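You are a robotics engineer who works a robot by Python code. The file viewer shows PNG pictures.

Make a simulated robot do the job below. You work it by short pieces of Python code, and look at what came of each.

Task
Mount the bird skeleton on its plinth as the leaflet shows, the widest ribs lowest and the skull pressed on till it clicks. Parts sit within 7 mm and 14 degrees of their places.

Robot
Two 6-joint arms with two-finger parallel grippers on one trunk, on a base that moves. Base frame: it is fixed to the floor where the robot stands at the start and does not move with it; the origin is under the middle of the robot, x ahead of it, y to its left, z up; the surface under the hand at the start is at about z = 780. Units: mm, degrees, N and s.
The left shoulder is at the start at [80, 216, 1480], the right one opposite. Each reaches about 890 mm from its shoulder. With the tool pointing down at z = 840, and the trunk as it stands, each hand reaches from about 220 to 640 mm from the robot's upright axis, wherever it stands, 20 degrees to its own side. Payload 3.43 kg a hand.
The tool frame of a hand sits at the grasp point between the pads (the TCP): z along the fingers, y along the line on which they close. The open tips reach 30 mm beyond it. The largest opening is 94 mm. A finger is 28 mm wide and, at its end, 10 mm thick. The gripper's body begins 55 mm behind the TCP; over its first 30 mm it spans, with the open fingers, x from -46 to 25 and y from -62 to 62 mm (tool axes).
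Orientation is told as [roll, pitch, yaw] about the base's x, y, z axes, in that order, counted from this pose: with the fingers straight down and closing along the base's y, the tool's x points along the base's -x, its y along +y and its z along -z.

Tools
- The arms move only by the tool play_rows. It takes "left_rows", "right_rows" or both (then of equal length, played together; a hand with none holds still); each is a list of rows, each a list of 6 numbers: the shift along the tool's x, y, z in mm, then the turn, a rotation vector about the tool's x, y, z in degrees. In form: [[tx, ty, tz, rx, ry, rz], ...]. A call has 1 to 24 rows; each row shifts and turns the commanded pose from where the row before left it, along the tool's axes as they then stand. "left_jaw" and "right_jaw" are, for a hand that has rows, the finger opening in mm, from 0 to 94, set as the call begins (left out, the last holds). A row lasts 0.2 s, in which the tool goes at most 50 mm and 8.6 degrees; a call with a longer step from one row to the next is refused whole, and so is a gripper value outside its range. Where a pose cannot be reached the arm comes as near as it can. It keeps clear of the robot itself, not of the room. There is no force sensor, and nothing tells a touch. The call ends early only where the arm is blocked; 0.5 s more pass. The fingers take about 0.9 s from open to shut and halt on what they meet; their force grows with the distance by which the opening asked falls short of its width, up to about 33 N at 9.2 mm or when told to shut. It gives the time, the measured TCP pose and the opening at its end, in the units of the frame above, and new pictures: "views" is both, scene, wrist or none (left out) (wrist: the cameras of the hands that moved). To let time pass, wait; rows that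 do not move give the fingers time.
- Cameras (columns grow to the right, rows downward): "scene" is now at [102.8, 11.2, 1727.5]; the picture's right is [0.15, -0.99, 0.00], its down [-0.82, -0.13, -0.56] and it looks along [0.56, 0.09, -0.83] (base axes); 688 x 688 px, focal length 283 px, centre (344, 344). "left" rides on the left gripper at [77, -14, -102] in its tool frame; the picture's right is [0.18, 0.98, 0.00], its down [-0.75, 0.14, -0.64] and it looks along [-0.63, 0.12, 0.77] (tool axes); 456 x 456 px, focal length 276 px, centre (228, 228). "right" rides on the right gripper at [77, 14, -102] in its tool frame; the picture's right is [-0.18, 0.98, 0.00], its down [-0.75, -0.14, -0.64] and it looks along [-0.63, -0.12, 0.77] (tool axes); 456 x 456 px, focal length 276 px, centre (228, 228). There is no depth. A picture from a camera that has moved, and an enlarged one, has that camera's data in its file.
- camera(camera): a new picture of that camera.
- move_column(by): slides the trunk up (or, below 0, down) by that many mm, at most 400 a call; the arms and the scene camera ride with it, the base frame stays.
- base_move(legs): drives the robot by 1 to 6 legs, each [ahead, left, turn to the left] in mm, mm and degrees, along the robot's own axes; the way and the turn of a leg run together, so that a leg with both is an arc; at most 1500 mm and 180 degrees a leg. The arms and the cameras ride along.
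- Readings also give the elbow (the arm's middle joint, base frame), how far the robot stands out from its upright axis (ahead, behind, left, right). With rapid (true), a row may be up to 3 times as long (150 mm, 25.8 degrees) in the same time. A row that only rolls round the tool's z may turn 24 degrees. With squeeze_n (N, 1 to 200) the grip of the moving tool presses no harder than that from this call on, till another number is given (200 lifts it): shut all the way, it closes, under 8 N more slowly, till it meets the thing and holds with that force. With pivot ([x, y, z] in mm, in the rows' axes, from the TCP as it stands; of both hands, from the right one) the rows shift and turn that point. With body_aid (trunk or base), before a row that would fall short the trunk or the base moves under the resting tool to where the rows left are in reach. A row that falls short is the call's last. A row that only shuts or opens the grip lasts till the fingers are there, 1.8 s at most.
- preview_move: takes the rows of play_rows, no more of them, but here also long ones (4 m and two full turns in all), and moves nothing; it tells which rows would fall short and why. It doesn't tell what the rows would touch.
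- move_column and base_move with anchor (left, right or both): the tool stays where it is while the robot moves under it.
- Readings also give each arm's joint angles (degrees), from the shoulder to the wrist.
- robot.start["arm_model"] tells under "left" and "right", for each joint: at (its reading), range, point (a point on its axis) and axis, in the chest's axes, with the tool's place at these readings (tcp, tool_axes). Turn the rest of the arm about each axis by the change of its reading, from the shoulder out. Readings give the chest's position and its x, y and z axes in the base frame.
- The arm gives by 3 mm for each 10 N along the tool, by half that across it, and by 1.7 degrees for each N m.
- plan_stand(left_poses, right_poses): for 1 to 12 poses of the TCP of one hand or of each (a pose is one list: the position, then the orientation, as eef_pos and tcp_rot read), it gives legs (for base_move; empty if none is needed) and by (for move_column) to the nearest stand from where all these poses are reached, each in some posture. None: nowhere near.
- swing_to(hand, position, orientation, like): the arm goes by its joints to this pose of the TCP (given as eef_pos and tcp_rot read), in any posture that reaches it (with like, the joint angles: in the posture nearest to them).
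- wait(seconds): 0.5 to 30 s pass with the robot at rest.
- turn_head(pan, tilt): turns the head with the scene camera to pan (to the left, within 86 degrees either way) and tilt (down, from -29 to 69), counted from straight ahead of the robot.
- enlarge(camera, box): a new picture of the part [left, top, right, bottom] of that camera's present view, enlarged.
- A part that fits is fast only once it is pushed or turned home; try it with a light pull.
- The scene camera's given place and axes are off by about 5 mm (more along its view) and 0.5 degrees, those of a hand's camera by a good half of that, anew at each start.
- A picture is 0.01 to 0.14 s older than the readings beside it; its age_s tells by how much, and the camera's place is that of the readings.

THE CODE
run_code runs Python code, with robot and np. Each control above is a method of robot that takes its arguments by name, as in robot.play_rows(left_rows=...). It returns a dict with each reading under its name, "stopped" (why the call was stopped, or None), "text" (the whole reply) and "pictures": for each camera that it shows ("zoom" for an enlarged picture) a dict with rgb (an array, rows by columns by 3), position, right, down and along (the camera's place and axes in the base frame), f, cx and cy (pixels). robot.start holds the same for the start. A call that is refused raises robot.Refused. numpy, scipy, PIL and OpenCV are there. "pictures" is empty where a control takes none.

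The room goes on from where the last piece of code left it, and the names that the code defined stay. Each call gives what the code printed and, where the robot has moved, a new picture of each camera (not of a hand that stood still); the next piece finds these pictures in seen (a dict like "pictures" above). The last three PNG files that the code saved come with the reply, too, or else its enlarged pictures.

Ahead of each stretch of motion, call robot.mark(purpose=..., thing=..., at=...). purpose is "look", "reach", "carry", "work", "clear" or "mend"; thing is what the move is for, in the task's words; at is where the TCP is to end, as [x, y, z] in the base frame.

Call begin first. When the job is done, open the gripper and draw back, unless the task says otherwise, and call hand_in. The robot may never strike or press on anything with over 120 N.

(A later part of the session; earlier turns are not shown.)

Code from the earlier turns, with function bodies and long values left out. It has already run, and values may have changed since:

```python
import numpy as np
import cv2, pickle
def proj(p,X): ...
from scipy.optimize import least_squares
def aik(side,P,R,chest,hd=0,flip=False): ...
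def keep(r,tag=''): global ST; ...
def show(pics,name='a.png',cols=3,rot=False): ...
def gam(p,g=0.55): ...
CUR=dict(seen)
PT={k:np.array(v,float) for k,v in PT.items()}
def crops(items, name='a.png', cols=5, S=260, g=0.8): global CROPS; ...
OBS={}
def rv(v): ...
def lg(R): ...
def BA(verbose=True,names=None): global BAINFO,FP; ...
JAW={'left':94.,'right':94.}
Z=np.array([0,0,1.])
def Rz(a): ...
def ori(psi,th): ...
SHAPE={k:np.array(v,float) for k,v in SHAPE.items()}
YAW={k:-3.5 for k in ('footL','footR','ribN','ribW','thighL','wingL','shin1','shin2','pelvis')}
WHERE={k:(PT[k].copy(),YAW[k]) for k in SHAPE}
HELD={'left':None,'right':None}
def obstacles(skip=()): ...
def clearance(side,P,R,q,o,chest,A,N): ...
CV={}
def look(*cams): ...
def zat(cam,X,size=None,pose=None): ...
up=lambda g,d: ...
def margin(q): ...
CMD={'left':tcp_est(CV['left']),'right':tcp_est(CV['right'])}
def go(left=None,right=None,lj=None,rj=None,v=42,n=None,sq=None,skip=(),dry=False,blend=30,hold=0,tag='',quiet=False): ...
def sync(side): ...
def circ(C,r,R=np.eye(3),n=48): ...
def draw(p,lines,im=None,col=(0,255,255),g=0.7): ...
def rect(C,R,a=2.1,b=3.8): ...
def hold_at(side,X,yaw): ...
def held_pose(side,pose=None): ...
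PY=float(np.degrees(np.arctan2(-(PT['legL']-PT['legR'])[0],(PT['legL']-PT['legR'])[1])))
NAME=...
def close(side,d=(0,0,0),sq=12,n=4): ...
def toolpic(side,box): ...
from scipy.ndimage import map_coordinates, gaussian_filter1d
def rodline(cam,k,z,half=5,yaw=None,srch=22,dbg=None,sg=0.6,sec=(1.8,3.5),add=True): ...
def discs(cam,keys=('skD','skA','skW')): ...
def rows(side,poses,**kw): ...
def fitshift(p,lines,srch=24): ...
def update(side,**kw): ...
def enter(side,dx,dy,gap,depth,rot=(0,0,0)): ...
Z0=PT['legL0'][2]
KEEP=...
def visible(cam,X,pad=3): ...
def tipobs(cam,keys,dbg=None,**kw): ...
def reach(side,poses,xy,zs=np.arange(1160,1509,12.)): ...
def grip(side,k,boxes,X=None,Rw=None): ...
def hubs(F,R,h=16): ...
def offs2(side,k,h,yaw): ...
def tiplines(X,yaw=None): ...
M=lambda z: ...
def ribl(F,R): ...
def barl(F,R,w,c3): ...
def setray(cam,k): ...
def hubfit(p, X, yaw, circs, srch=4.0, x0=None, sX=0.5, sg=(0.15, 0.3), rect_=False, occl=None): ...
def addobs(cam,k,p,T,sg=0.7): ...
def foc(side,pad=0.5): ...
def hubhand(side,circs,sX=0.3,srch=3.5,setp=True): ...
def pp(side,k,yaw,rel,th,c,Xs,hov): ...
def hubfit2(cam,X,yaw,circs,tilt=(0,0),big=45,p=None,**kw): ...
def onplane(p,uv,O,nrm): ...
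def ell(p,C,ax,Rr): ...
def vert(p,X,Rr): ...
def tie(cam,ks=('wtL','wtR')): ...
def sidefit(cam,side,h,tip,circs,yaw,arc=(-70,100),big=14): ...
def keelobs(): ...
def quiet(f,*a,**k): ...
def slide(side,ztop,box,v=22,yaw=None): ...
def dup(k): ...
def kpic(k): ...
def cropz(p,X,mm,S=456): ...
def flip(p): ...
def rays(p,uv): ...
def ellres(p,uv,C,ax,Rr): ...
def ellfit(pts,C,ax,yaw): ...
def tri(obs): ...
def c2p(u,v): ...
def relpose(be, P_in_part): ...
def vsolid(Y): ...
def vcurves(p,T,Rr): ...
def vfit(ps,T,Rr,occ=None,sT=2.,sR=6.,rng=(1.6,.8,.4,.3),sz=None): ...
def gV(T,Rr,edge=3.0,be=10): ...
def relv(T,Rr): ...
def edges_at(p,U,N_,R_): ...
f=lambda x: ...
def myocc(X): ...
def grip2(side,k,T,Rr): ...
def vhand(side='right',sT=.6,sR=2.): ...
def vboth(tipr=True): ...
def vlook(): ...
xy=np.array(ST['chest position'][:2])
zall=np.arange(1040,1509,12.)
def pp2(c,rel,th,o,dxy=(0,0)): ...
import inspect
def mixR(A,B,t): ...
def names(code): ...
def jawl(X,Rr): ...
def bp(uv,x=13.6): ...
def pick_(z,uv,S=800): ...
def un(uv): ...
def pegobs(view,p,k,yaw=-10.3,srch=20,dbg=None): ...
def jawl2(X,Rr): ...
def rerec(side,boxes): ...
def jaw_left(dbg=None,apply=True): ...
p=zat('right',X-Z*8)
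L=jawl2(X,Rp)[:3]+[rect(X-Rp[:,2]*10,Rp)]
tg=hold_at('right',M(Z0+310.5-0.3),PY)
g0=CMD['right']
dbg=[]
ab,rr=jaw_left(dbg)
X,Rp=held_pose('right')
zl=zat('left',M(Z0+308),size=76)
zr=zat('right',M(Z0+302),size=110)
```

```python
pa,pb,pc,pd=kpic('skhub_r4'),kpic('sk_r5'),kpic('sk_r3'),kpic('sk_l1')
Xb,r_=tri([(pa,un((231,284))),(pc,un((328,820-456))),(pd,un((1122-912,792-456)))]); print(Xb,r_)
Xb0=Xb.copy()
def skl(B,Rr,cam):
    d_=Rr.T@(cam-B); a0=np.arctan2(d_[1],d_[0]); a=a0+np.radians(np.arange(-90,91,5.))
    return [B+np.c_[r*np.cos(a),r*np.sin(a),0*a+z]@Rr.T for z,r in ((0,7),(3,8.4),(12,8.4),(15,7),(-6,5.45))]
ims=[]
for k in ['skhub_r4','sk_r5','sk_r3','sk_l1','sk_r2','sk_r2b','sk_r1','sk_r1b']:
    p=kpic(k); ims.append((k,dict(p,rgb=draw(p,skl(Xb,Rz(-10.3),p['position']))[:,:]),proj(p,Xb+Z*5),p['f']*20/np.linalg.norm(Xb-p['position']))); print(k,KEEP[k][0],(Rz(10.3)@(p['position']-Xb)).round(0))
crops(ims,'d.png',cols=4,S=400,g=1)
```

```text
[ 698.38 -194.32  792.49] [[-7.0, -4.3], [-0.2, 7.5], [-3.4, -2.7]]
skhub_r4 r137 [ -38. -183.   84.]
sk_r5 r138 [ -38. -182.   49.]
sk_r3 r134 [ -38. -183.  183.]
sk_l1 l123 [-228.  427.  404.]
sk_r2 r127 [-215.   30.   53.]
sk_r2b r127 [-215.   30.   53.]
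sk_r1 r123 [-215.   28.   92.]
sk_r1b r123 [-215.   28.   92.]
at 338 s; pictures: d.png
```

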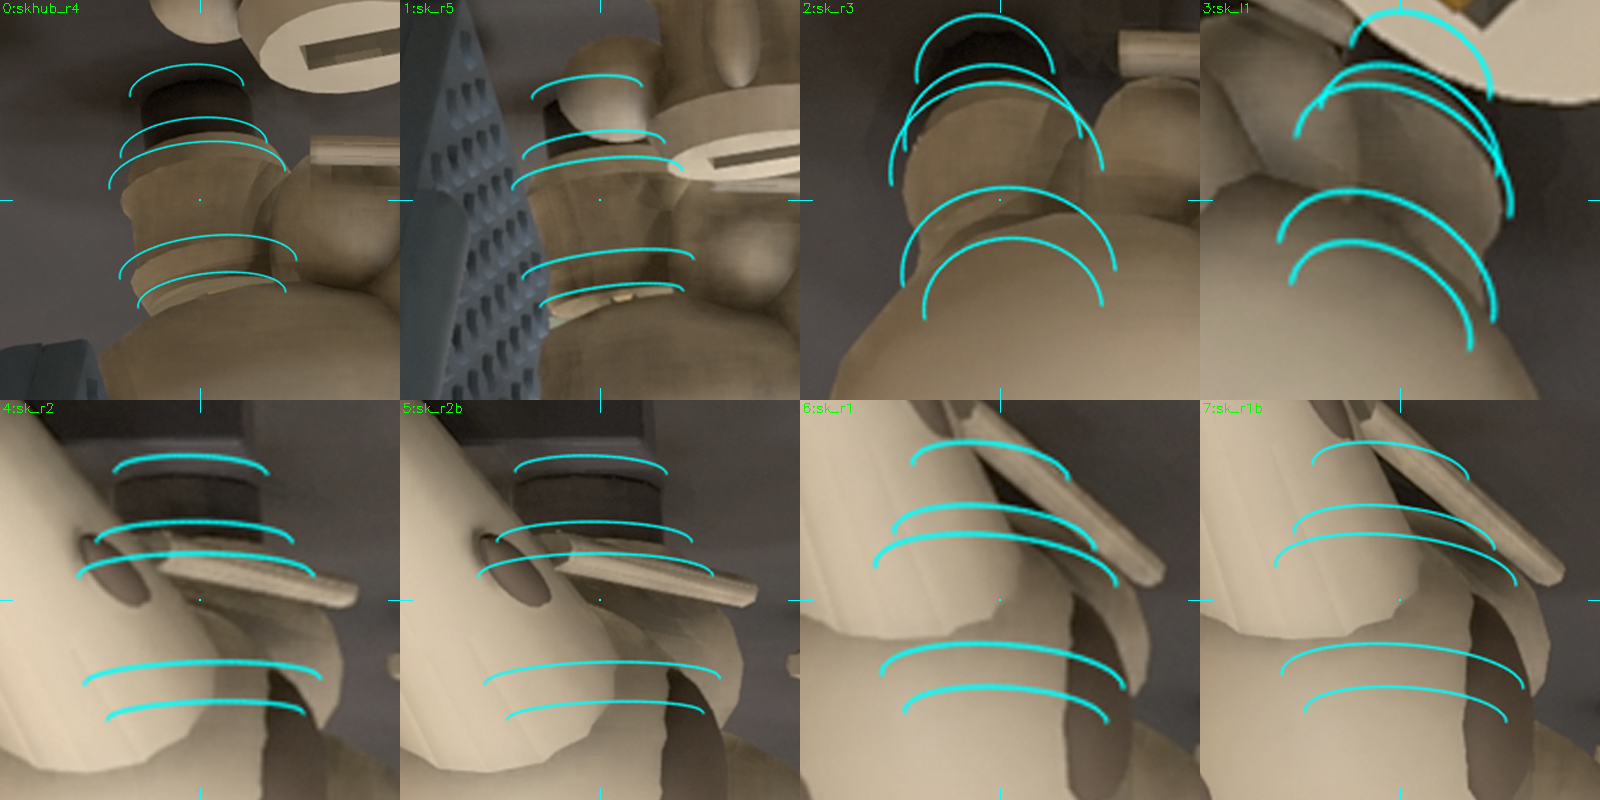

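```python
def curvefit(views,curves,x0,sd0,rngs=(8,4,2.5),sig=3):
    # views: pics; curves(x,i,p)-> list of 3D polylines
    x=np.array(x0,float); ims=[np.log(p['rgb'].astype(np.float32)+12) for p in views]
    for rg in rngs:
        data=[]
        for i,(p,im) in enumerate(zip(views,ims)):
            for j,C in enumerate(curves(x,i,p)):
                u=proj(p,C); t=np.gradient(u,axis=0); t/=np.linalg.norm(t,axis=1)[:,None]; N=np.c_[t[:,1],-t[:,0]]; ss=np.arange(-rg-3,rg+3.01,.25); Q=u[:,None]+ss[None,:,None]*N[:,None]-.5
                pr=np.stack([map_coordinates(im[...,c_],[Q[...,1],Q[...,0]],order=1,mode='nearest') for c_ in range(3)],-1); pr=gaussian_filter1d(pr,1,axis=0); g=np.linalg.norm(gaussian_filter1d(pr,sig,axis=1,order=1),axis=2); g[:,np.abs(ss)>rg]=0
                data.append((i,j,u+ss[g.argmax(1)][:,None]*N,N))
        def ff(x):
            Cs=[curves(x,i,p) for i,p in enumerate(views)]; r=np.concatenate([((proj(views[i],Cs[i][j])-e)*N).sum(1) for i,j,e,N in data])
            return np.r_[np.sign(r)*.8*np.sqrt(np.log1p((r/.8)**2))/1.5,(x-x0)/sd0]
        s=least_squares(ff,x); x=s.x
    sd=np.sqrt(np.diag(np.linalg.inv(s.jac.T@s.jac))); out=[]
    for i,p in enumerate(views):
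        o=draw(p,curves(x,i,p),col=(255,0,0))
        for i_,j,e,N in data:
            if i_==i:
                for q in e: o[int(np.clip(q[1],0,o.shape[0]-1)),int(np.clip(q[0],0,o.shape[1]-1))]=(0,255,255)
        out.append(dict(p,rgb=o))
    return x,sd,out
def arc3(B,Rr,cam,z,r,a1,a2,st=4.):
    d_=Rr.T@(cam-B); a=np.arctan2(d_[1],d_[0])+np.radians(np.arange(a1,a2+.1,st)); return B+np.c_[r*np.cos(a),r*np.sin(a),0*a+z]@Rr.T
def side3(B,Rr,cam,z1,z2,r,s_):
    d_=Rr.T@(cam-B); a=np.arctan2(d_[1],d_[0])+s_*(np.pi/2-r/np.hypot(d_[0],d_[1])); z=np.linspace(z1,z2,10); return B+np.c_[0*z+r*np.cos(a),0*z+r*np.sin(a),z]@Rr.T
VS=[kpic(k) for k in ['skhub_r4','sk_r3','sk_r2b']]; Rs=Rz(-10.3)
def cv_post(x,i,p):
    B=x[:3]; c_=p['position']; L=[arc3(B,Rs,c_,0,x[3],-70,70)]
    if i!=1: L+=[side3(B,Rs,c_,.6,3.2,x[3],s_) for s_ in (1,-1)]
    return L
x,sd,out=curvefit(VS,cv_post,[697.3,-194.4,788,5.45],[3,3,2,.3]); print('post',x,sd); XP=x[:3].copy()
ims=[(str(i),o,proj(o,XP+Z*7),o['f']*16/np.linalg.norm(XP-o['position'])) for i,o in enumerate(out)]
VS2=[kpic(k) for k in ['skhub_r4','sk_r3','sk_r5','sk_l1']]
def cv_hub(x,i,p):
    B=x[:3]; c_=p['position']; Rr=Rs@rv([0,x[6],0])
    if i==0: return [arc3(B,Rr,c_,0,x[3],-40,45),arc3(B,Rr,c_,x[4],x[5],-30,110),arc3(B,Rr,c_,x[7],x[5],-20,95)]
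    if i==1: return [arc3(B,Rr,c_,x[4],x[5],-30,100)]
    if i==2: return [arc3(B,Rr,c_,x[4],x[5],-20,70),arc3(B,Rr,c_,x[7],x[5],-20,70)]
    return [arc3(B,Rr,c_,x[4],x[5],-100,-20)]
x,sd,out=curvefit(VS2,cv_hub,[*(XP+Z*6),6.6,3,8.0,0,12.5],[.5,.5,1,.5,.3,.5,3,1],rngs=(6,3,2.5)); print('hub',x,sd); XH=x.copy()
ims+=[(str(i),o,proj(o,XP+Z*12),o['f']*16/np.linalg.norm(XP-o['position'])) for i,o in enumerate(out)]
crops(ims,'d.png',cols=4,S=400,g=1)
```

```text
post [ 697.62 -194.44  788.11    5.26] [0.04 0.04 0.04 0.03]
hub [ 697.47 -193.97  793.95    6.87    3.18    8.56   -0.53   12.19] [0.12 0.13 0.18 0.34 0.18 0.11 0.44 0.18]
at 338 s; pictures: d.png
```

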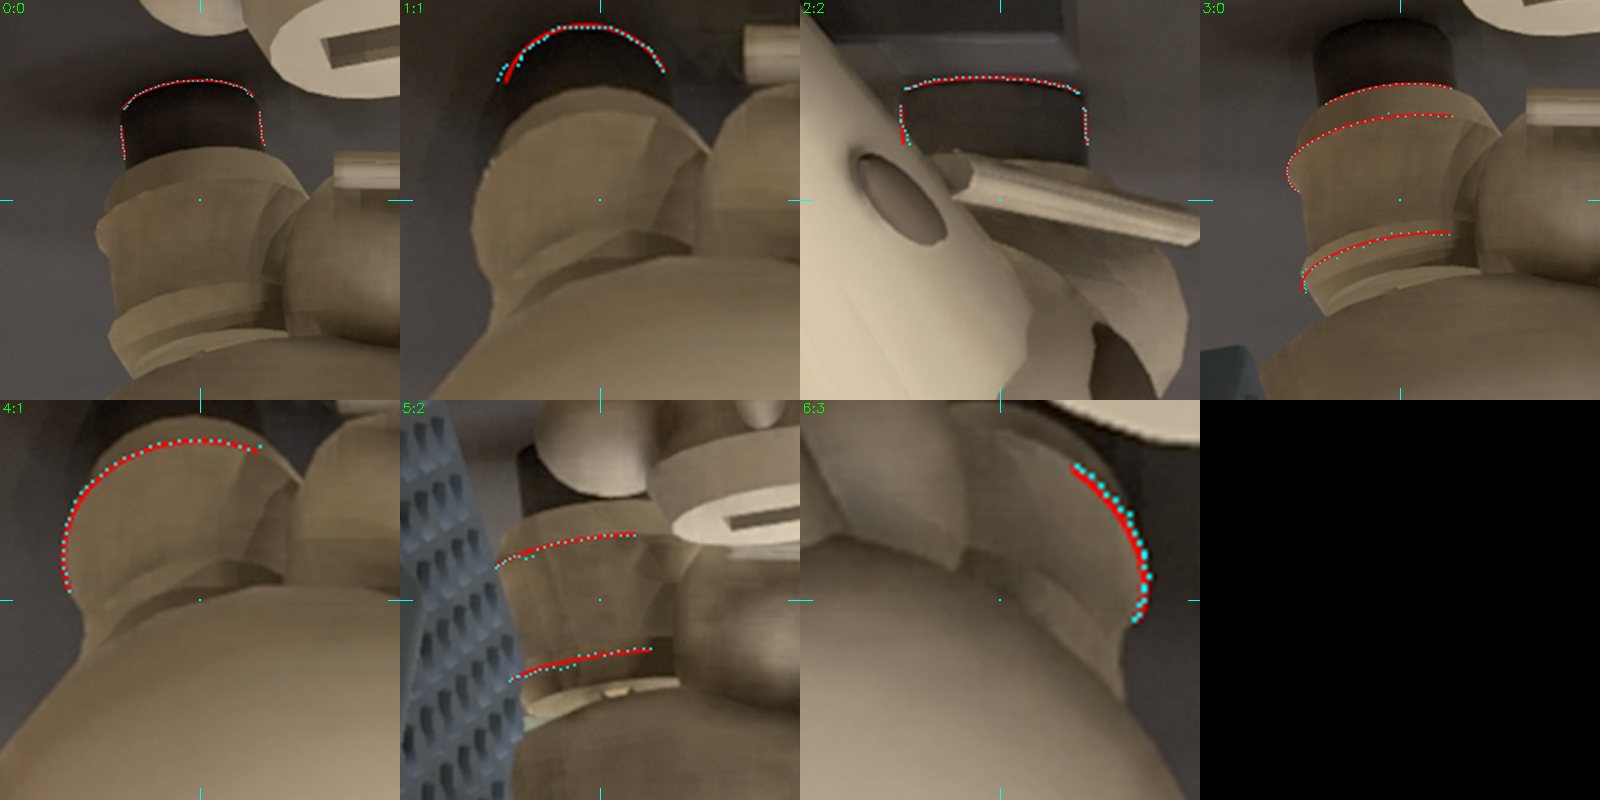

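```python
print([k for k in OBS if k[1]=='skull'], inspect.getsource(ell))
YS=-10.3; PT['skH']=np.array([697.55,-194.3,809.05]); YAW['skH']=YS; NAME['skH']=NAME['skull']; print(NAME['skull'])
rel_=lambda X:Rz(YS).T@(np.array(X,float)-PT['skH'])
CC=rel_([694.4,-193.9,821.6]); CF=rel_([671.3,-190.2,815]); BT=rel_([600.7,-177,800.3]); print(CC,CF,BT); print(SHAPE['skull'].round(1)[::3])
CC[1]=0; CF[1]=0; BT[1]=0
S_=[[*(CC+[a_*6.5,b_*4.2,0]),13.5] for a_,b_ in [(np.cos(t),np.sin(t)) for t in np.linspace(0,2*np.pi,12,endpoint=False)]]
S_+=[[*(CF+[a_,0,b_]),11] for a_,b_ in [(-7,0),(-3,2),(-3,-2),(3,2),(3,-2),(7,0)]]
b0=CF+[-14,0,-1]
S_+=[[*(b0+(BT-b0)*t),7.2*(1-t)+.8*t] for t in np.linspace(0,1,30)]
S_+=[[0,0,-7.5,8.4],[-13,8,-4,6.5],[-13,-8,-4,6.5]]
for s_ in (1,-1): S_+=[[-10-38*t,s_*(14-6*t),-7,1.1] for t in np.linspace(0,1,18)]
SHAPE['skH']=np.array(S_); WHERE.pop('skull'); WHERE['skH']=(PT['skH'].copy(),YS)
def gS(X,yaw,th=45,c=(5.5,0,16)):
    R_=ori(yaw,th); return np.array(X)+Rz(yaw)@CC-R_@np.array(c,float),R_
for th in (40,45,50):
    g=gS(PT['skH'],YS,th); print(th,'pick',reach('right',[g,up(g,50)],xy,zall),'place',reach('right',[gS(M(Z0+318),PY,th),gS(PT['main']+Z*30,PY,th)],xy,zall),[round(margin(aik('right',*g_,ST['chest position']))) for g_ in (g,gS(PT['main']+Z*30,PY,th))])
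    A_,N_=obstacles(('jaw',)); print({a:(round(float(b[0]),1),b[1]) for a,b in clearance('right',*g,None,46,None,A_,N_).items() if b[0]<25 and a!='held'})
def sph(p,S,X,Rr):
    L=[]
    for s in S:
        c_=X+Rr@s[:3]; n_=(c_-p['position']); n_/=np.linalg.norm(n_); e1=np.cross(n_,Z); e1/=np.linalg.norm(e1); e2=np.cross(n_,e1); a=np.linspace(0,2*np.pi,25); L.append(c_+s[3]*(np.outer(np.cos(a),e1)+np.outer(np.sin(a),e2)))
    return L
show([draw(kpic(k),sph(kpic(k),SHAPE['skH'][::2],PT['skH'],Rz(YS))) for k in ['sk_r3w','sk_r4w','sk_r1','sk_r2','sk_l1','sk_r5']],'d.png',rot=True)
```

```text
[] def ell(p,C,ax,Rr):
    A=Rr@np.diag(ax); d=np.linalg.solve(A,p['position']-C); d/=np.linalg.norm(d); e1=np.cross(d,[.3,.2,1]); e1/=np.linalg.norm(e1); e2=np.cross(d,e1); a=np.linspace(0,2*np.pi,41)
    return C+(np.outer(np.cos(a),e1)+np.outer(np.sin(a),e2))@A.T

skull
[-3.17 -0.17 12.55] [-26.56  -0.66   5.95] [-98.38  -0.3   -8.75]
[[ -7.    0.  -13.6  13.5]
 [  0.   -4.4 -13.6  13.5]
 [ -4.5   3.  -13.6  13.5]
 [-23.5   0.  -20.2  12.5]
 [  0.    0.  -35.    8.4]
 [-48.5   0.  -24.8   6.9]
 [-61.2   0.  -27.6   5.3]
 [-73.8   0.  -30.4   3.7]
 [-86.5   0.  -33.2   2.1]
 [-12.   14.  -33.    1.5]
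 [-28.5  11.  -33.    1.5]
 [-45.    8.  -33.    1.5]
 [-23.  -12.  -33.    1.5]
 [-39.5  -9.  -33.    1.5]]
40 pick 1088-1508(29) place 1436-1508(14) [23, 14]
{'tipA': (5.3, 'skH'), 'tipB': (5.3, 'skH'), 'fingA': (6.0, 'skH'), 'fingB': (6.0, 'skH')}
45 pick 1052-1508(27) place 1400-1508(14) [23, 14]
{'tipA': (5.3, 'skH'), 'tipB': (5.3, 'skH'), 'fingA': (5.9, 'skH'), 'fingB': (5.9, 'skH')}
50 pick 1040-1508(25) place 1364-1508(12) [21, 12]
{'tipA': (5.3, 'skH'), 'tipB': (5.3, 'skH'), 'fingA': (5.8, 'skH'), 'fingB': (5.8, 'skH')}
at 338 s; pictures: d.png
```

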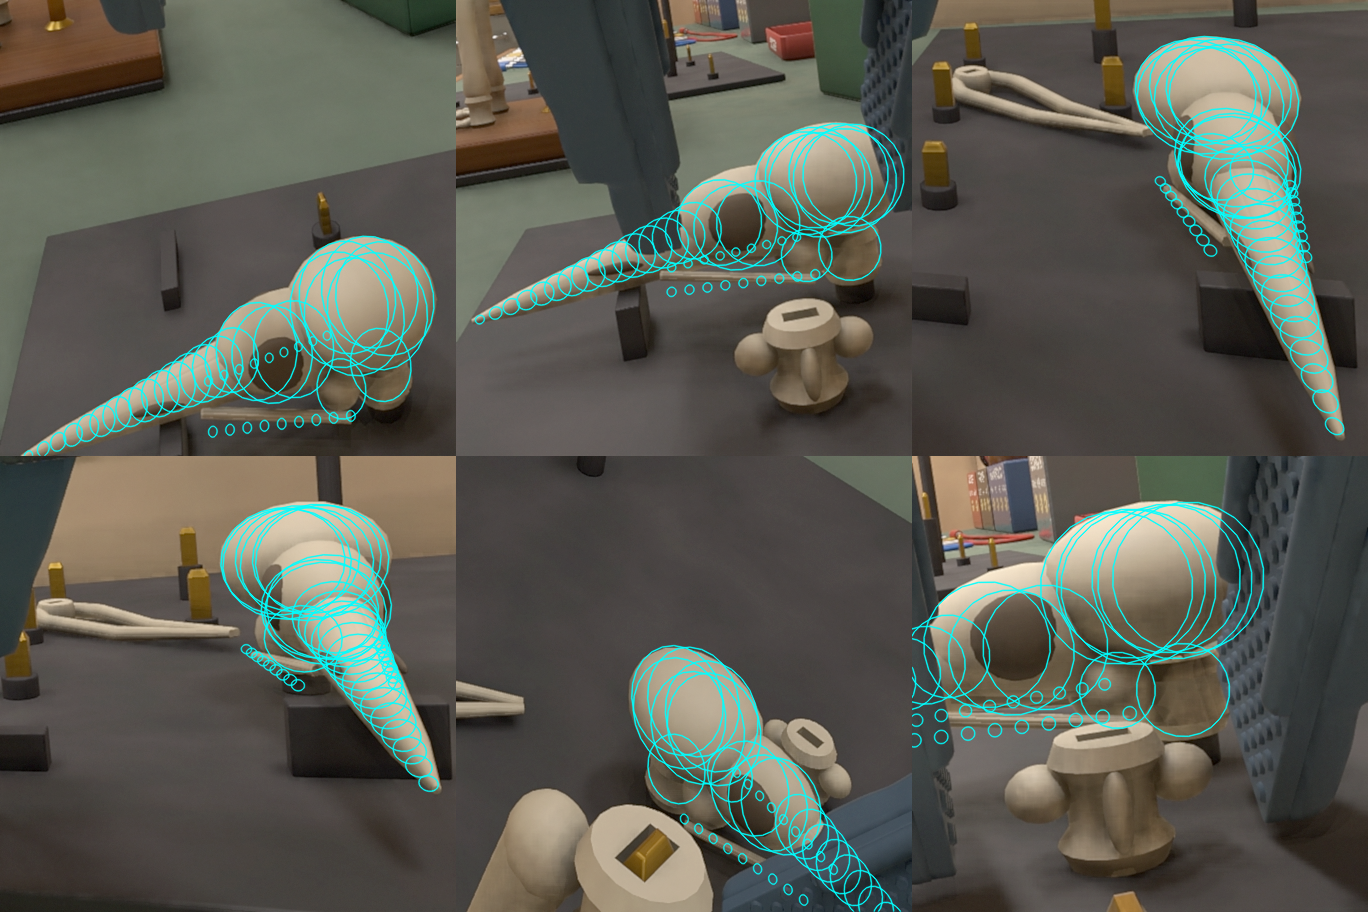

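```python
g0=CMD['right']; gSk=gS(PT['skH'],YS,45); pre=up(gSk,42)
robot.mark(purpose='clear',thing=NAME['jaw'],at=(g0[0]+Z*17).round(1).tolist())
rows('right',[up(g0,z_) for z_ in (-0.4,-0.4,-0.4,-0.4,3,10,17)],right_jaw=11)
JAW['right']=11; HELD['right']=None; WHERE['jaw']=(M(Z0+310.5),PY)
robot.mark(purpose='reach',thing=NAME['skull'],at=gSk[0].round(1).tolist())
g1=CMD['right']
W=[(g1[0]+[-2,-25,14],mixR(g1[1],pre[1],.1),20),(np.array([655,-150,1090.]),mixR(g1[1],pre[1],.7),90),pre]
go(right=W,rj=47)
look('right','left','scene'); dbg=[]
tipobs('left',['main'],dbg); tie('left'); discs('scene'); tie('scene')
zl=zat('left',M(Z0+308)+Rz(PY)@[-35,0,0],size=170); zs_=zat('scene',M(Z0+308)+Rz(PY)@[-35,0,0],size=60)
X=M(Z0+310.5)
show([cv2.resize(draw(zl,jawl2(X,Rz(PY))),(688,688))[::-1,::-1],draw(zs_,jawl2(X,Rz(PY)))],'d.png')
```

```text
right t 340.4 read-cmd [ 0.49 -0.29  0.08] [ 0.05  0.1  -0.03] open 11.0  
right joint margin 8.3  {}
right t 344.0 read-cmd [ 0.97  0.01 -0.6 ] [ 0.3   0.05 -0.22] open 47.0 chest z 1505.0
coarse [-0.81  0.44] 1.88
hubfit shift [-0.11  0.02  0.03] roll,pitch [1.99 0.59] sd [0.43 0.18] circles [(0, np.float64(6.46)), (np.float64(-3.02), np.float64(7.84)), (np.float64(-13.02), np.float64(7.85))]
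discs ['skD', 'skA', 'skW']
coarse [0.02 1.  ] 1.48
hubfit shift [-0.01  0.02  0.03] roll,pitch [-2.11  1.39] sd [0.5  0.71] circles [(0, np.float64(6.44)), (np.float64(-2.99), np.float64(7.83)), (np.float64(-13.0), np.float64(7.83))]
coarse [0.17 0.06] 1.51
hubfit shift [-0.01  0.03 -0.01] roll,pitch [1.73 1.59] sd [0.49 0.68] circles [(0, np.float64(6.44)), (np.float64(-2.99), np.float64(7.83)), (np.float64(-13.0), np.float64(7.84))]
at 344 s; pictures: scene, right, d.png
```

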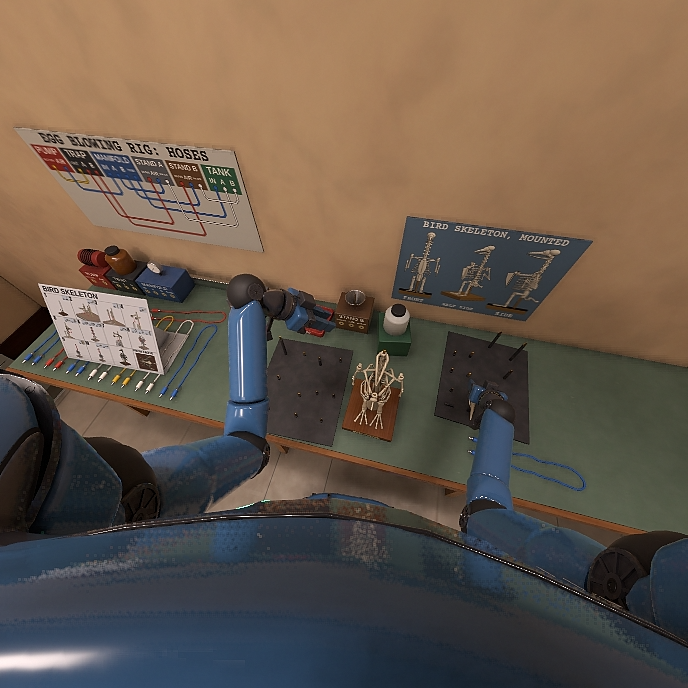

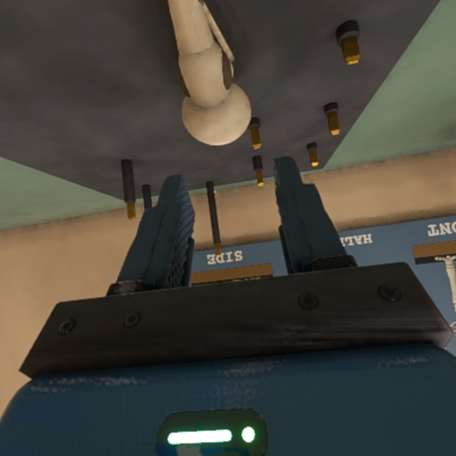

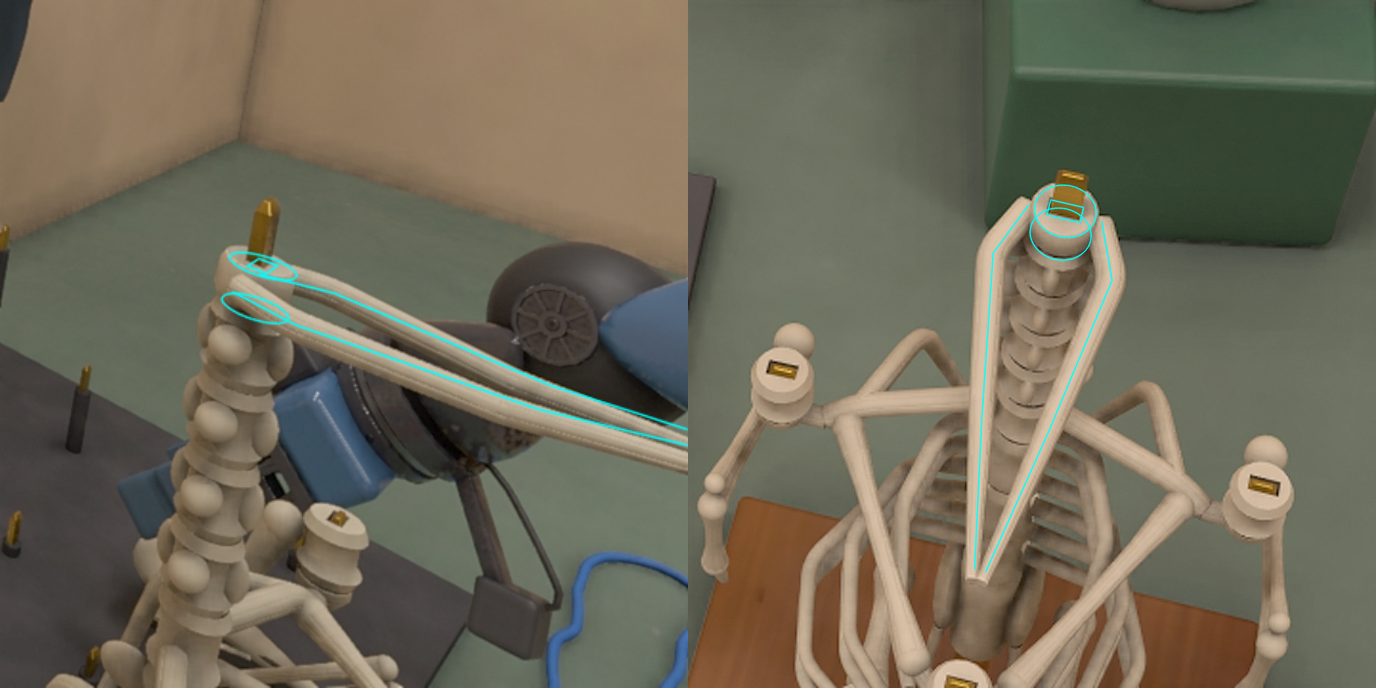

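```python
dbg=[]
for k in ('pgL',): pegobs(CV['right'],zat('right',PT[k]),k,dbg=dbg,srch=24)
pegobs(CV['right'],zat('right',PT['pgR']),'pgR',dbg=dbg,srch=24)
tipobs('scene',['main'],dbg)
BA(False); sync('right')
AXC=np.array([20.5,17.9,13.5])
def ellarc(p,C,ax,Rr,a1,a2,st=3.):
    # silhouette; angle 90 = top, 0 = to the viewer's right
    A=Rr@np.diag(ax); q=np.linalg.solve(A,p['position']-C); D=np.linalg.norm(q); d_=q/D; e1=np.cross(np.linalg.solve(A,Z),d_); e1/=np.linalg.norm(e1); e2=np.cross(d_,e1); a=np.radians(np.arange(a1,a2+.1,st))
    return C+(d_/D+np.sqrt(1-1/D**2)*(np.outer(np.cos(a),e1)+np.outer(np.sin(a),e2)))@A.T
pc=zat('right',PT['skH']+Rz(YS)@CC+[-8,0,0],size=110); KEEP['sk_r7']=(CV['right'],pc)
VS=[kpic(k) for k in ['sk_r7','sk_r3','sk_r1b','sk_r2b','sk_l1','sk_r5']]; AR=[(-30,210),(-40,150),(-20,200),(-10,190),(20,250),(70,150)]
x,sd,out=curvefit(VS,lambda x,i,p:[ellarc(p,x[:3],x[3:6],Rz(YS),*AR[i])],[694.4,-193.9,821.6,*AXC],[2,2,2,1,1,1],rngs=(12,5,3)); print(x,sd,rel_(x[:3]))
show(out,'d.png',rot=True); crops(dbg,'b.png',S=220)
```

```text
rms [0.8, 0.89, 0.51, 0.62, 0.8, 0.36] bad [(('l117', 'wtR'), [-3.8, -0.3]), (('s117', 'wtR'), [-1.2, 2.5]), (('l118', 'wtR'), [-3.7, -2.2]), (('l119', 'wtR'), [-3.6, -1.2]), (('l157', 'wtL'), [-3.1, -1.4])]
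sync right [0.42 0.9  0.28] [ 0.18 -0.01 -0.08]
[ 694.17 -193.73  821.99   20.77   17.77   14.  ] [0.07 0.03 0.08 0.09 0.03 0.1 ] [-3.43 -0.04 12.94]
at 344 s; pictures: d.png, b.png
```

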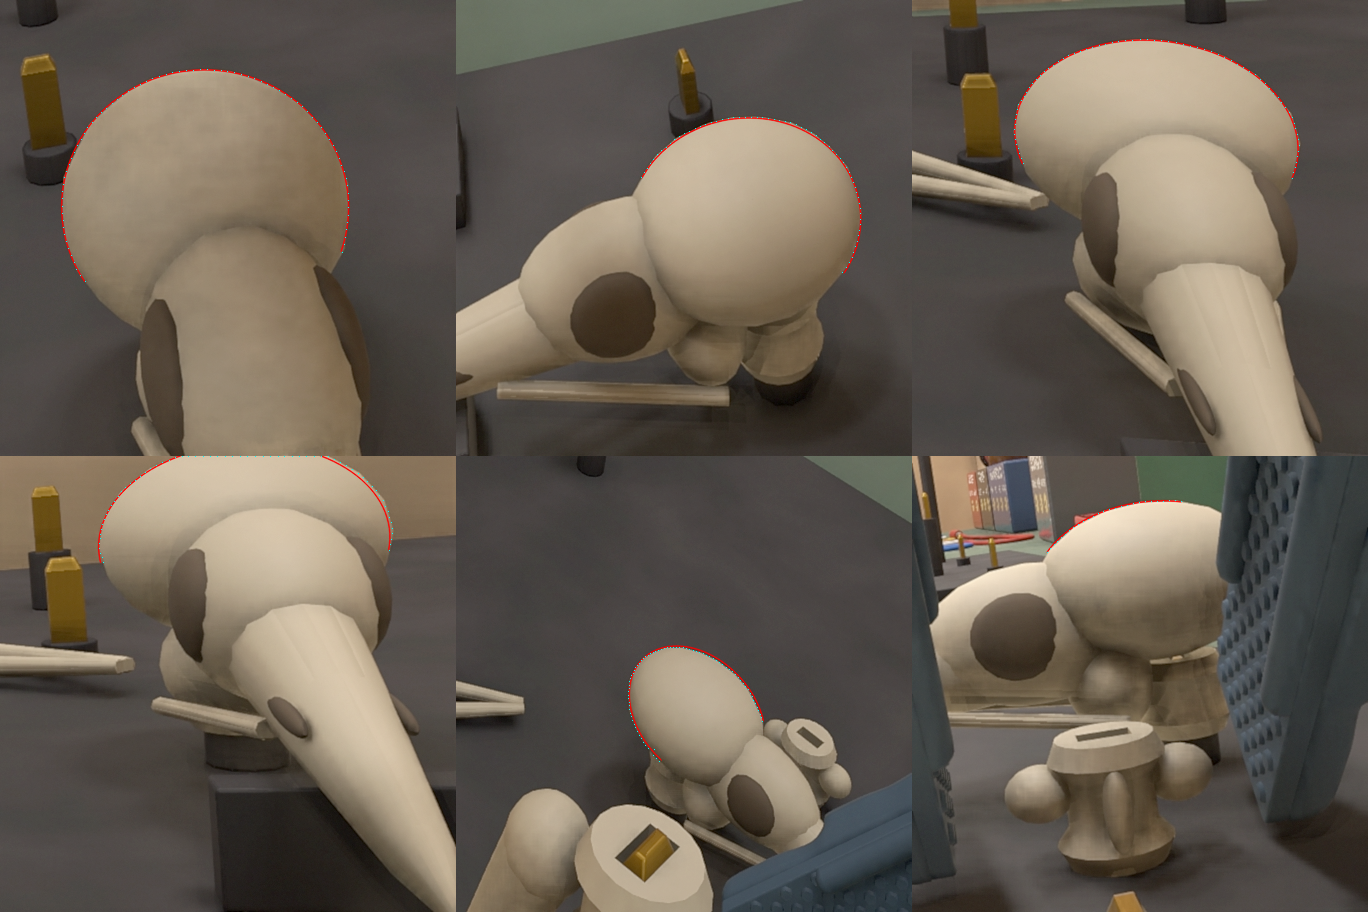

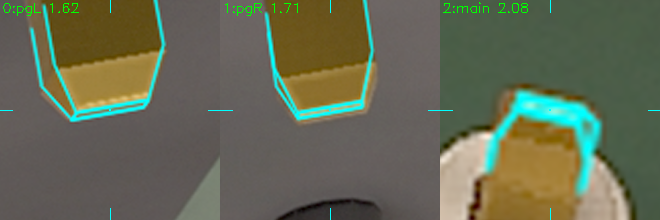

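```python
OBS.pop((CV['scene'],'main'),None)
CC=np.array([-3.4,0,12.9]); AXC=np.array([20.77,17.77,14.0]); gSk=gS(PT['skH'],YS,45)
go(right=[gSk],skip=('skH',),v=22)
look('right'); dbg=[]
pegobs(CV['right'],zat('right',PT['pgL']),'pgL',dbg=dbg,srch=24) if visible('right',PT['pgL']) else None
pc=zat('right',PT['skH']+Rz(YS)@CC+[-8,0,-6],size=130)
Cw=PT['skH']+Rz(YS)@CC; s,sc=fitshift(pc,[ellarc(pc,Cw,AXC,Rz(YS),10,170)],30); print(s,sc)
PT['skC']=Cw.copy(); PT['skC0']=Cw.copy()
print(CMD['right'][1].T@(Cw-CMD['right'][0]))
q=dict(pc); q['cx']+=s[0]; q['cy']+=s[1]
show([cv2.resize(draw(q,[ellarc(q,Cw,AXC,Rz(YS),-60,240)]),(800,800)),cv2.resize(gam(CUR['right'],.7),(800,800))],'d.png',rot=True)
```

```text
right joint margin 22.8  {}
right t 345.0 read-cmd [-0.9  -0.44 -1.45] [ 0.23  0.06 -0.19] open 47.0 chest z 1505.0
[ 6.2 -0.4] 1.7697115219514439
[ 5.5 -0.  16. ]
at 345 s; pictures: scene, right, d.png
```

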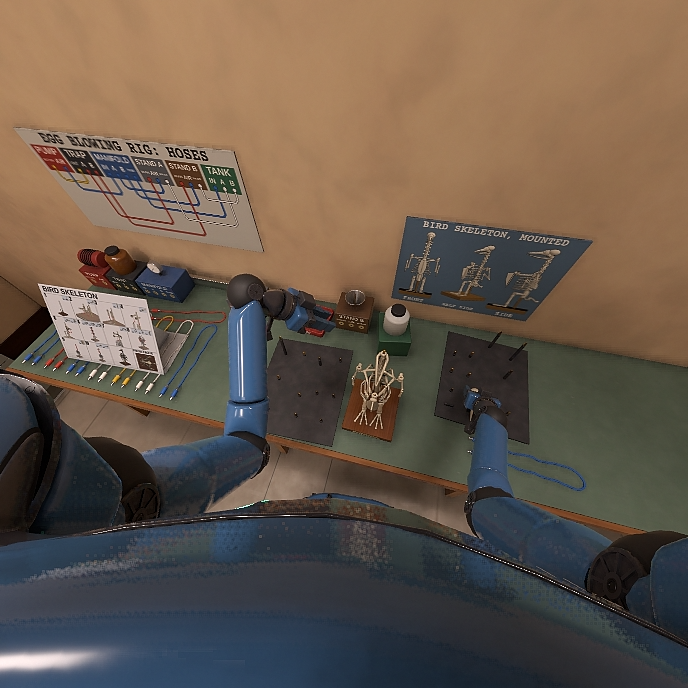

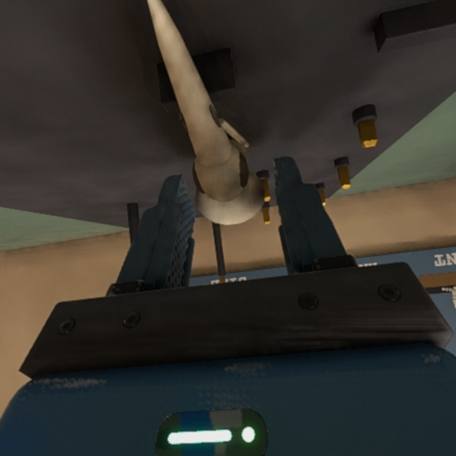

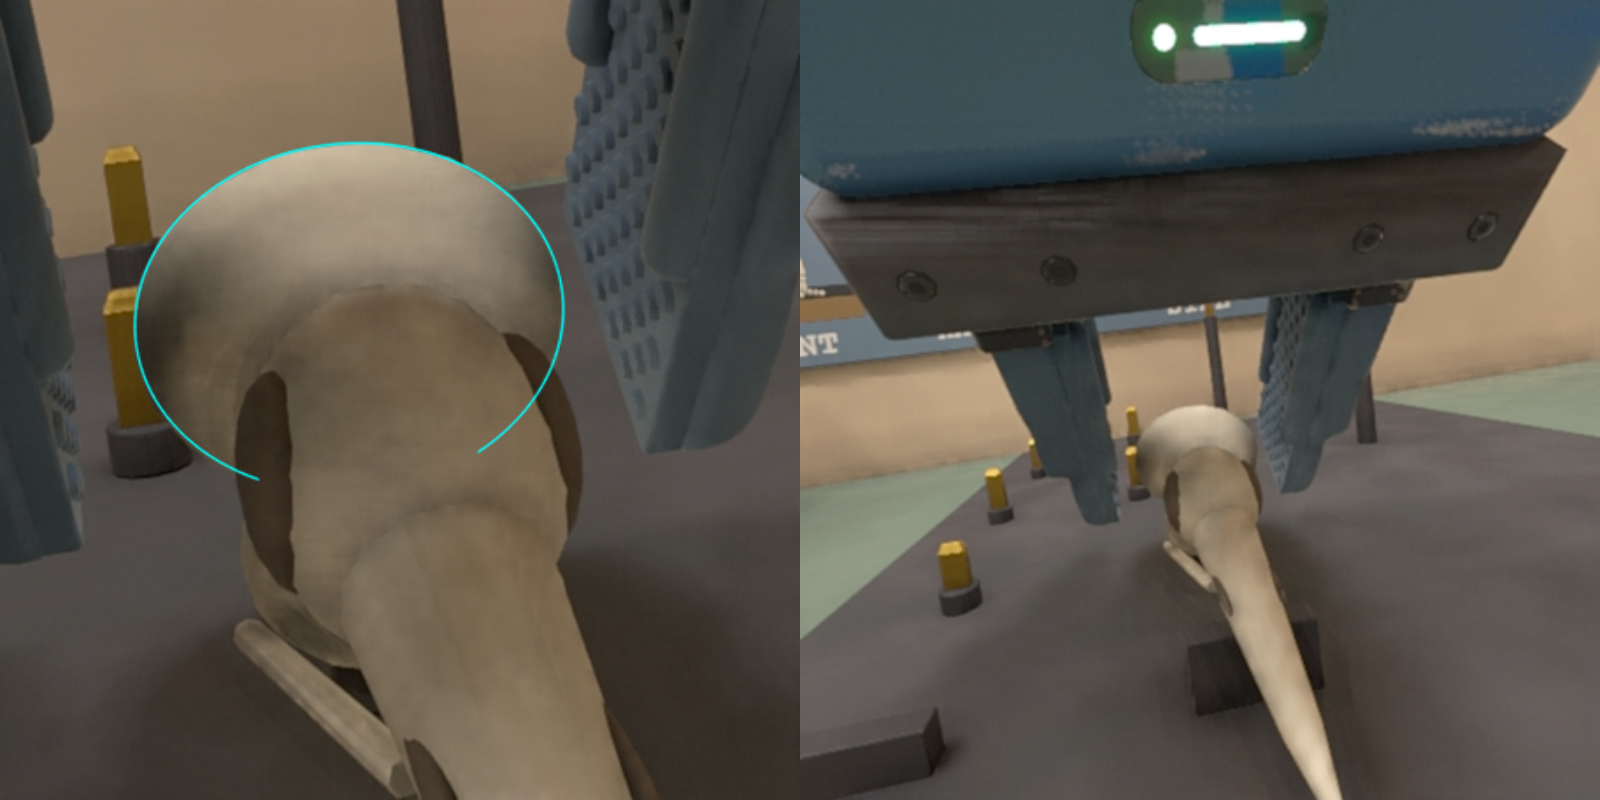

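```python
PT.pop('skC0'); dbg=[]
def cranobs(view,p,ar,srch=12):
    Cw=PT['skC']; s,sc=fitshift(p,[ellarc(p,Cw,AXC,Rz(YS),*ar)],srch); u=proj(p,Cw)+s; OBS[view,'skC']=np.r_[(u[0]-p['cx'])/p['f'],(u[1]-p['cy'])/p['f'],0.8*max(1,1660/p['f'])]; print(view,s,round(sc,2))
for k,ar in zip(['sk_r7','sk_r3','sk_r1b','sk_l1'],[AR[0],AR[1],AR[2],AR[4]]): cranobs(KEEP[k][0],kpic(k),ar)
cranobs(CV['right'],pc,(5,215),30)
if (CV['right'],'pgL') not in OBS: pegobs(CV['right'],zat('right',PT['pgL']),'pgL',dbg=dbg,srch=24)
BA(False); sync('right'); PT['skH']=PT['skC']-Rz(YS)@CC; WHERE['skH']=(PT['skH'].copy(),YS)
print(PT['skC'],'centre in tool',CMD['right'][1].T@(PT['skC']-CMD['right'][0]),'rot',Rz(YS).T@lg(CMD['right'][1]@gSk[1].T))
def skl2(p,X,Rr):
    return [ellarc(p,X+Rr@CC,AXC,Rr,0,360),X+np.array([CF,CF+[-14,0,-1],BT])@Rr.T,circ(X-Rr[:,2]*15,7,Rr)]
p1=zat('right',PT['skH']+Rz(YS)@[-30,0,5],size=240)
show([cv2.resize(draw(p1,skl2(p1,PT['skH'],Rz(YS))),(800,800))],'d.png',rot=True)
```

```text
r164 [-0.6  0.2] 2.01
r134 [0.2 1.5] 2.14
r123 [-0.6  0.6] 2.27
l123 [ 0.8 -1.3] 2.09
r165 [ 6.4 -0.4] 1.64
rms [0.81, 0.9, 0.56, 0.61, 0.8, 0.37] bad [(('l117', 'wtR'), [-3.8, -0.3]), (('s117', 'wtR'), [-1.2, 2.5]), (('l118', 'wtR'), [-3.7, -2.2]), (('l119', 'wtR'), [-3.6, -1.2]), (('l157', 'wtL'), [-3.2, -1.4]), (('r123', 'pgR'), [-1.0, -2.5]), (('r164', 'pgL'), [0.5, -3.3]), (('r165', 'pgL'), [1.0, 5.1]), (('r123', 'skC'), [0.2, 2.8]), (('r165', 'skC'), [-1.4, -6.1])]
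sync right [-1.91  0.27 -0.71] [ 0.43 -0.32 -0.25]
[ 693.98 -193.7   822.5 ] centre in tool [ 3.47 -0.05 16.3 ] rot [ 0.48 -0.24 -0.25]
at 345 s; pictures: d.png
```

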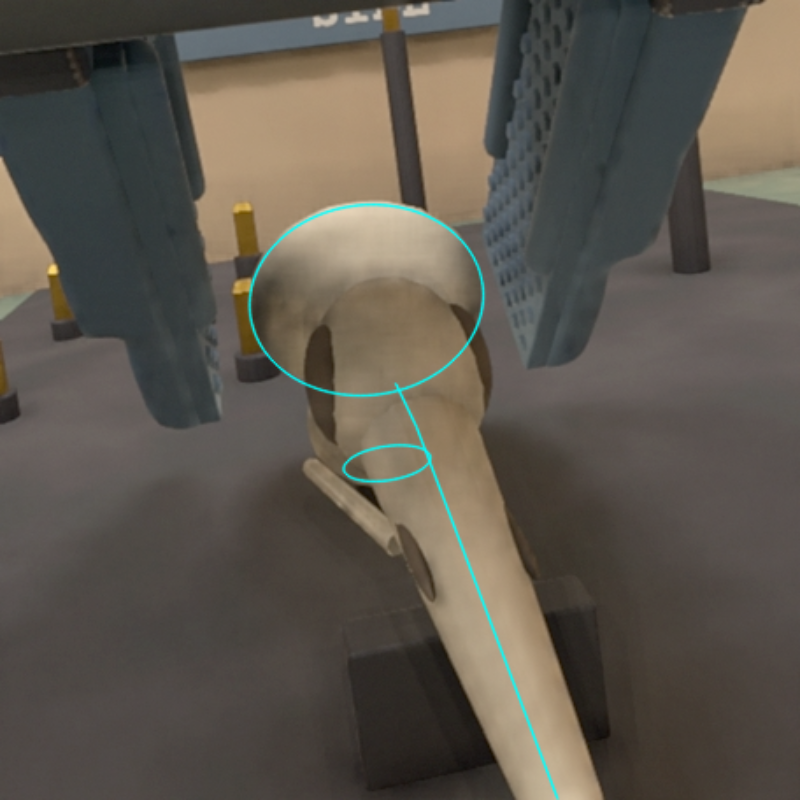

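```python
for k in list(OBS):
    if k[1]=='skC': OBS[k][2]=3.0
BA(False); sync('right'); PT['skH']=np.array([697.55,-194.3,809.05]); print(PT['skC'],CMD['right'][1].T@(PT['skH']+Rz(YS)@CC-CMD['right'][0]))
BXS=[[180,135,275,230],[135,20,255,140]]
grip('right','skH',BXS,PT['skH'],Rz(YS))
p_open=[toolpic('right',b_) for b_ in BXS]
close('right',sq=15,n=5)
ims=update('right',st=(.5,.7,.7),sr=(1.5,2,2)); p_closed=[toolpic('right',b_) for b_ in BXS]
robot.mark(purpose='carry',thing=NAME['skull'],at=gS(M(Z0+325.5),PY)[0].round(1).tolist())
g0=CMD['right']; rows('right',[up(g0,z_) for z_ in (2,5,8)])
ims2=update('right',st=(.5,.7,.7),sr=(1.5,2,2))
show(p_open+ims+ims2,'d.png',cols=2,rot=True)
```

```text
rms [0.81, 0.89, 0.54, 0.62, 0.8, 0.36] bad [(('l117', 'wtR'), [-3.8, -0.3]), (('s117', 'wtR'), [-1.2, 2.5]), (('l118', 'wtR'), [-3.7, -2.2]), (('l119', 'wtR'), [-3.6, -1.2]), (('l157', 'wtL'), [-3.2, -1.4]), (('r164', 'pgL'), [0.3, -2.6]), (('r165', 'skC'), [-1.2, -4.6])]
sync right [0.38 0.01 0.72] [-0.13  0.15  0.02]
[ 693.85 -193.67  822.81] [ 4.44 -0.05 17.1 ]
in hand [11.17 -0.11 28.61] 
closed 347.2 35.1
in-hand change [ 0.19 -0.01 -0.23 -0.34  0.13  0.14] sd [0.11 0.02 0.03 0.13 0.07 0.03] n 2217 of 2561
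right t 348.1 read-cmd [ 0.23  0.39 -1.96] [-0.25  0.36  0.02] open 35.1  
in-hand change [ 0.23 -0.01 -0.23 -0.29  0.1   0.15] sd [0.11 0.02 0.03 0.13 0.07 0.03] n 2213 of 2561
at 348 s; pictures: scene, right, d.png
```

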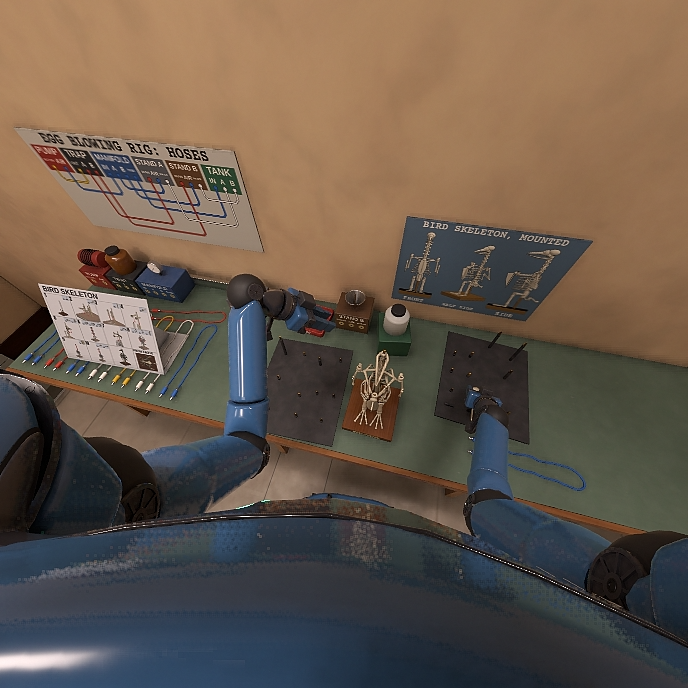

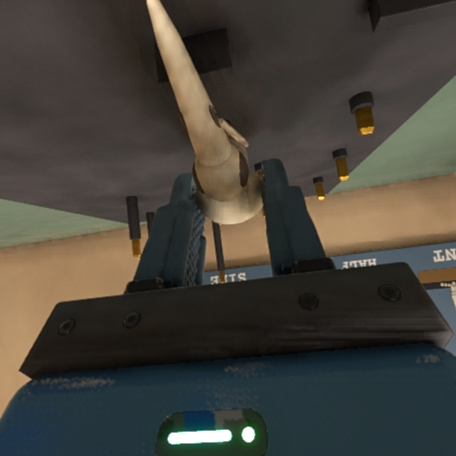

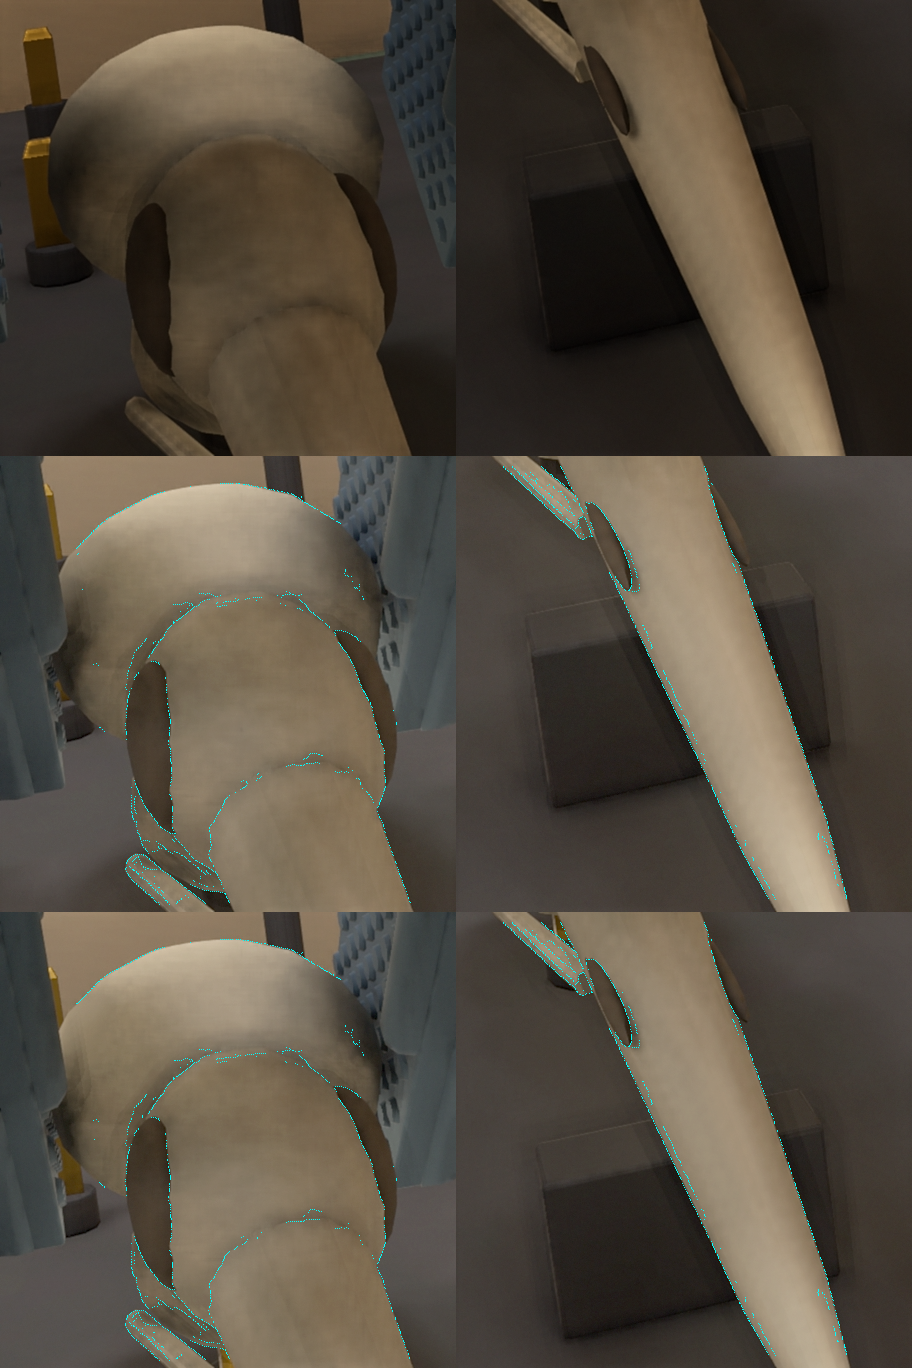

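```python
g0=CMD['right']; rows('right',[up(g0,z_) for z_ in (4,10,17,24)])
ims2=update('right',st=(.5,.7,.7),sr=(1.5,2,2))
look('left','right')
X,Rp=held_pose('right'); zl=zat('left',X,size=76)
show(ims2+[draw(zl,skl2(zl,X,Rp))],'d.png',rot=True)
hovS=hold_at('right',PT['main']+Z*(15+10),PY)
W=[(np.array([660,-150,1085.]),mixR(CMD['right'][1],hovS[1],.4),90),(hovS[0]+[5,-70,8],mixR(CMD['right'][1],hovS[1],.9),45),hovS]
go(right=W,skip=('main',),dry=True,v=38)
```

```text
right t 349.4 read-cmd [ 0.43 -0.11 -2.06] [-0.13  0.23  0.06] open 35.1  
in-hand change [ 0.31 -0.01 -0.26 -0.28  0.06  0.15] sd [0.11 0.02 0.03 0.13 0.07 0.03] n 2156 of 2561
right joint margin 13.2  {}
rows 19 {'right': (536, array([21.6, 32.7, 29.2,  0.2,  0. ,  0.2]))} every row is in reach
at 349 s; pictures: scene, right, d.png
```

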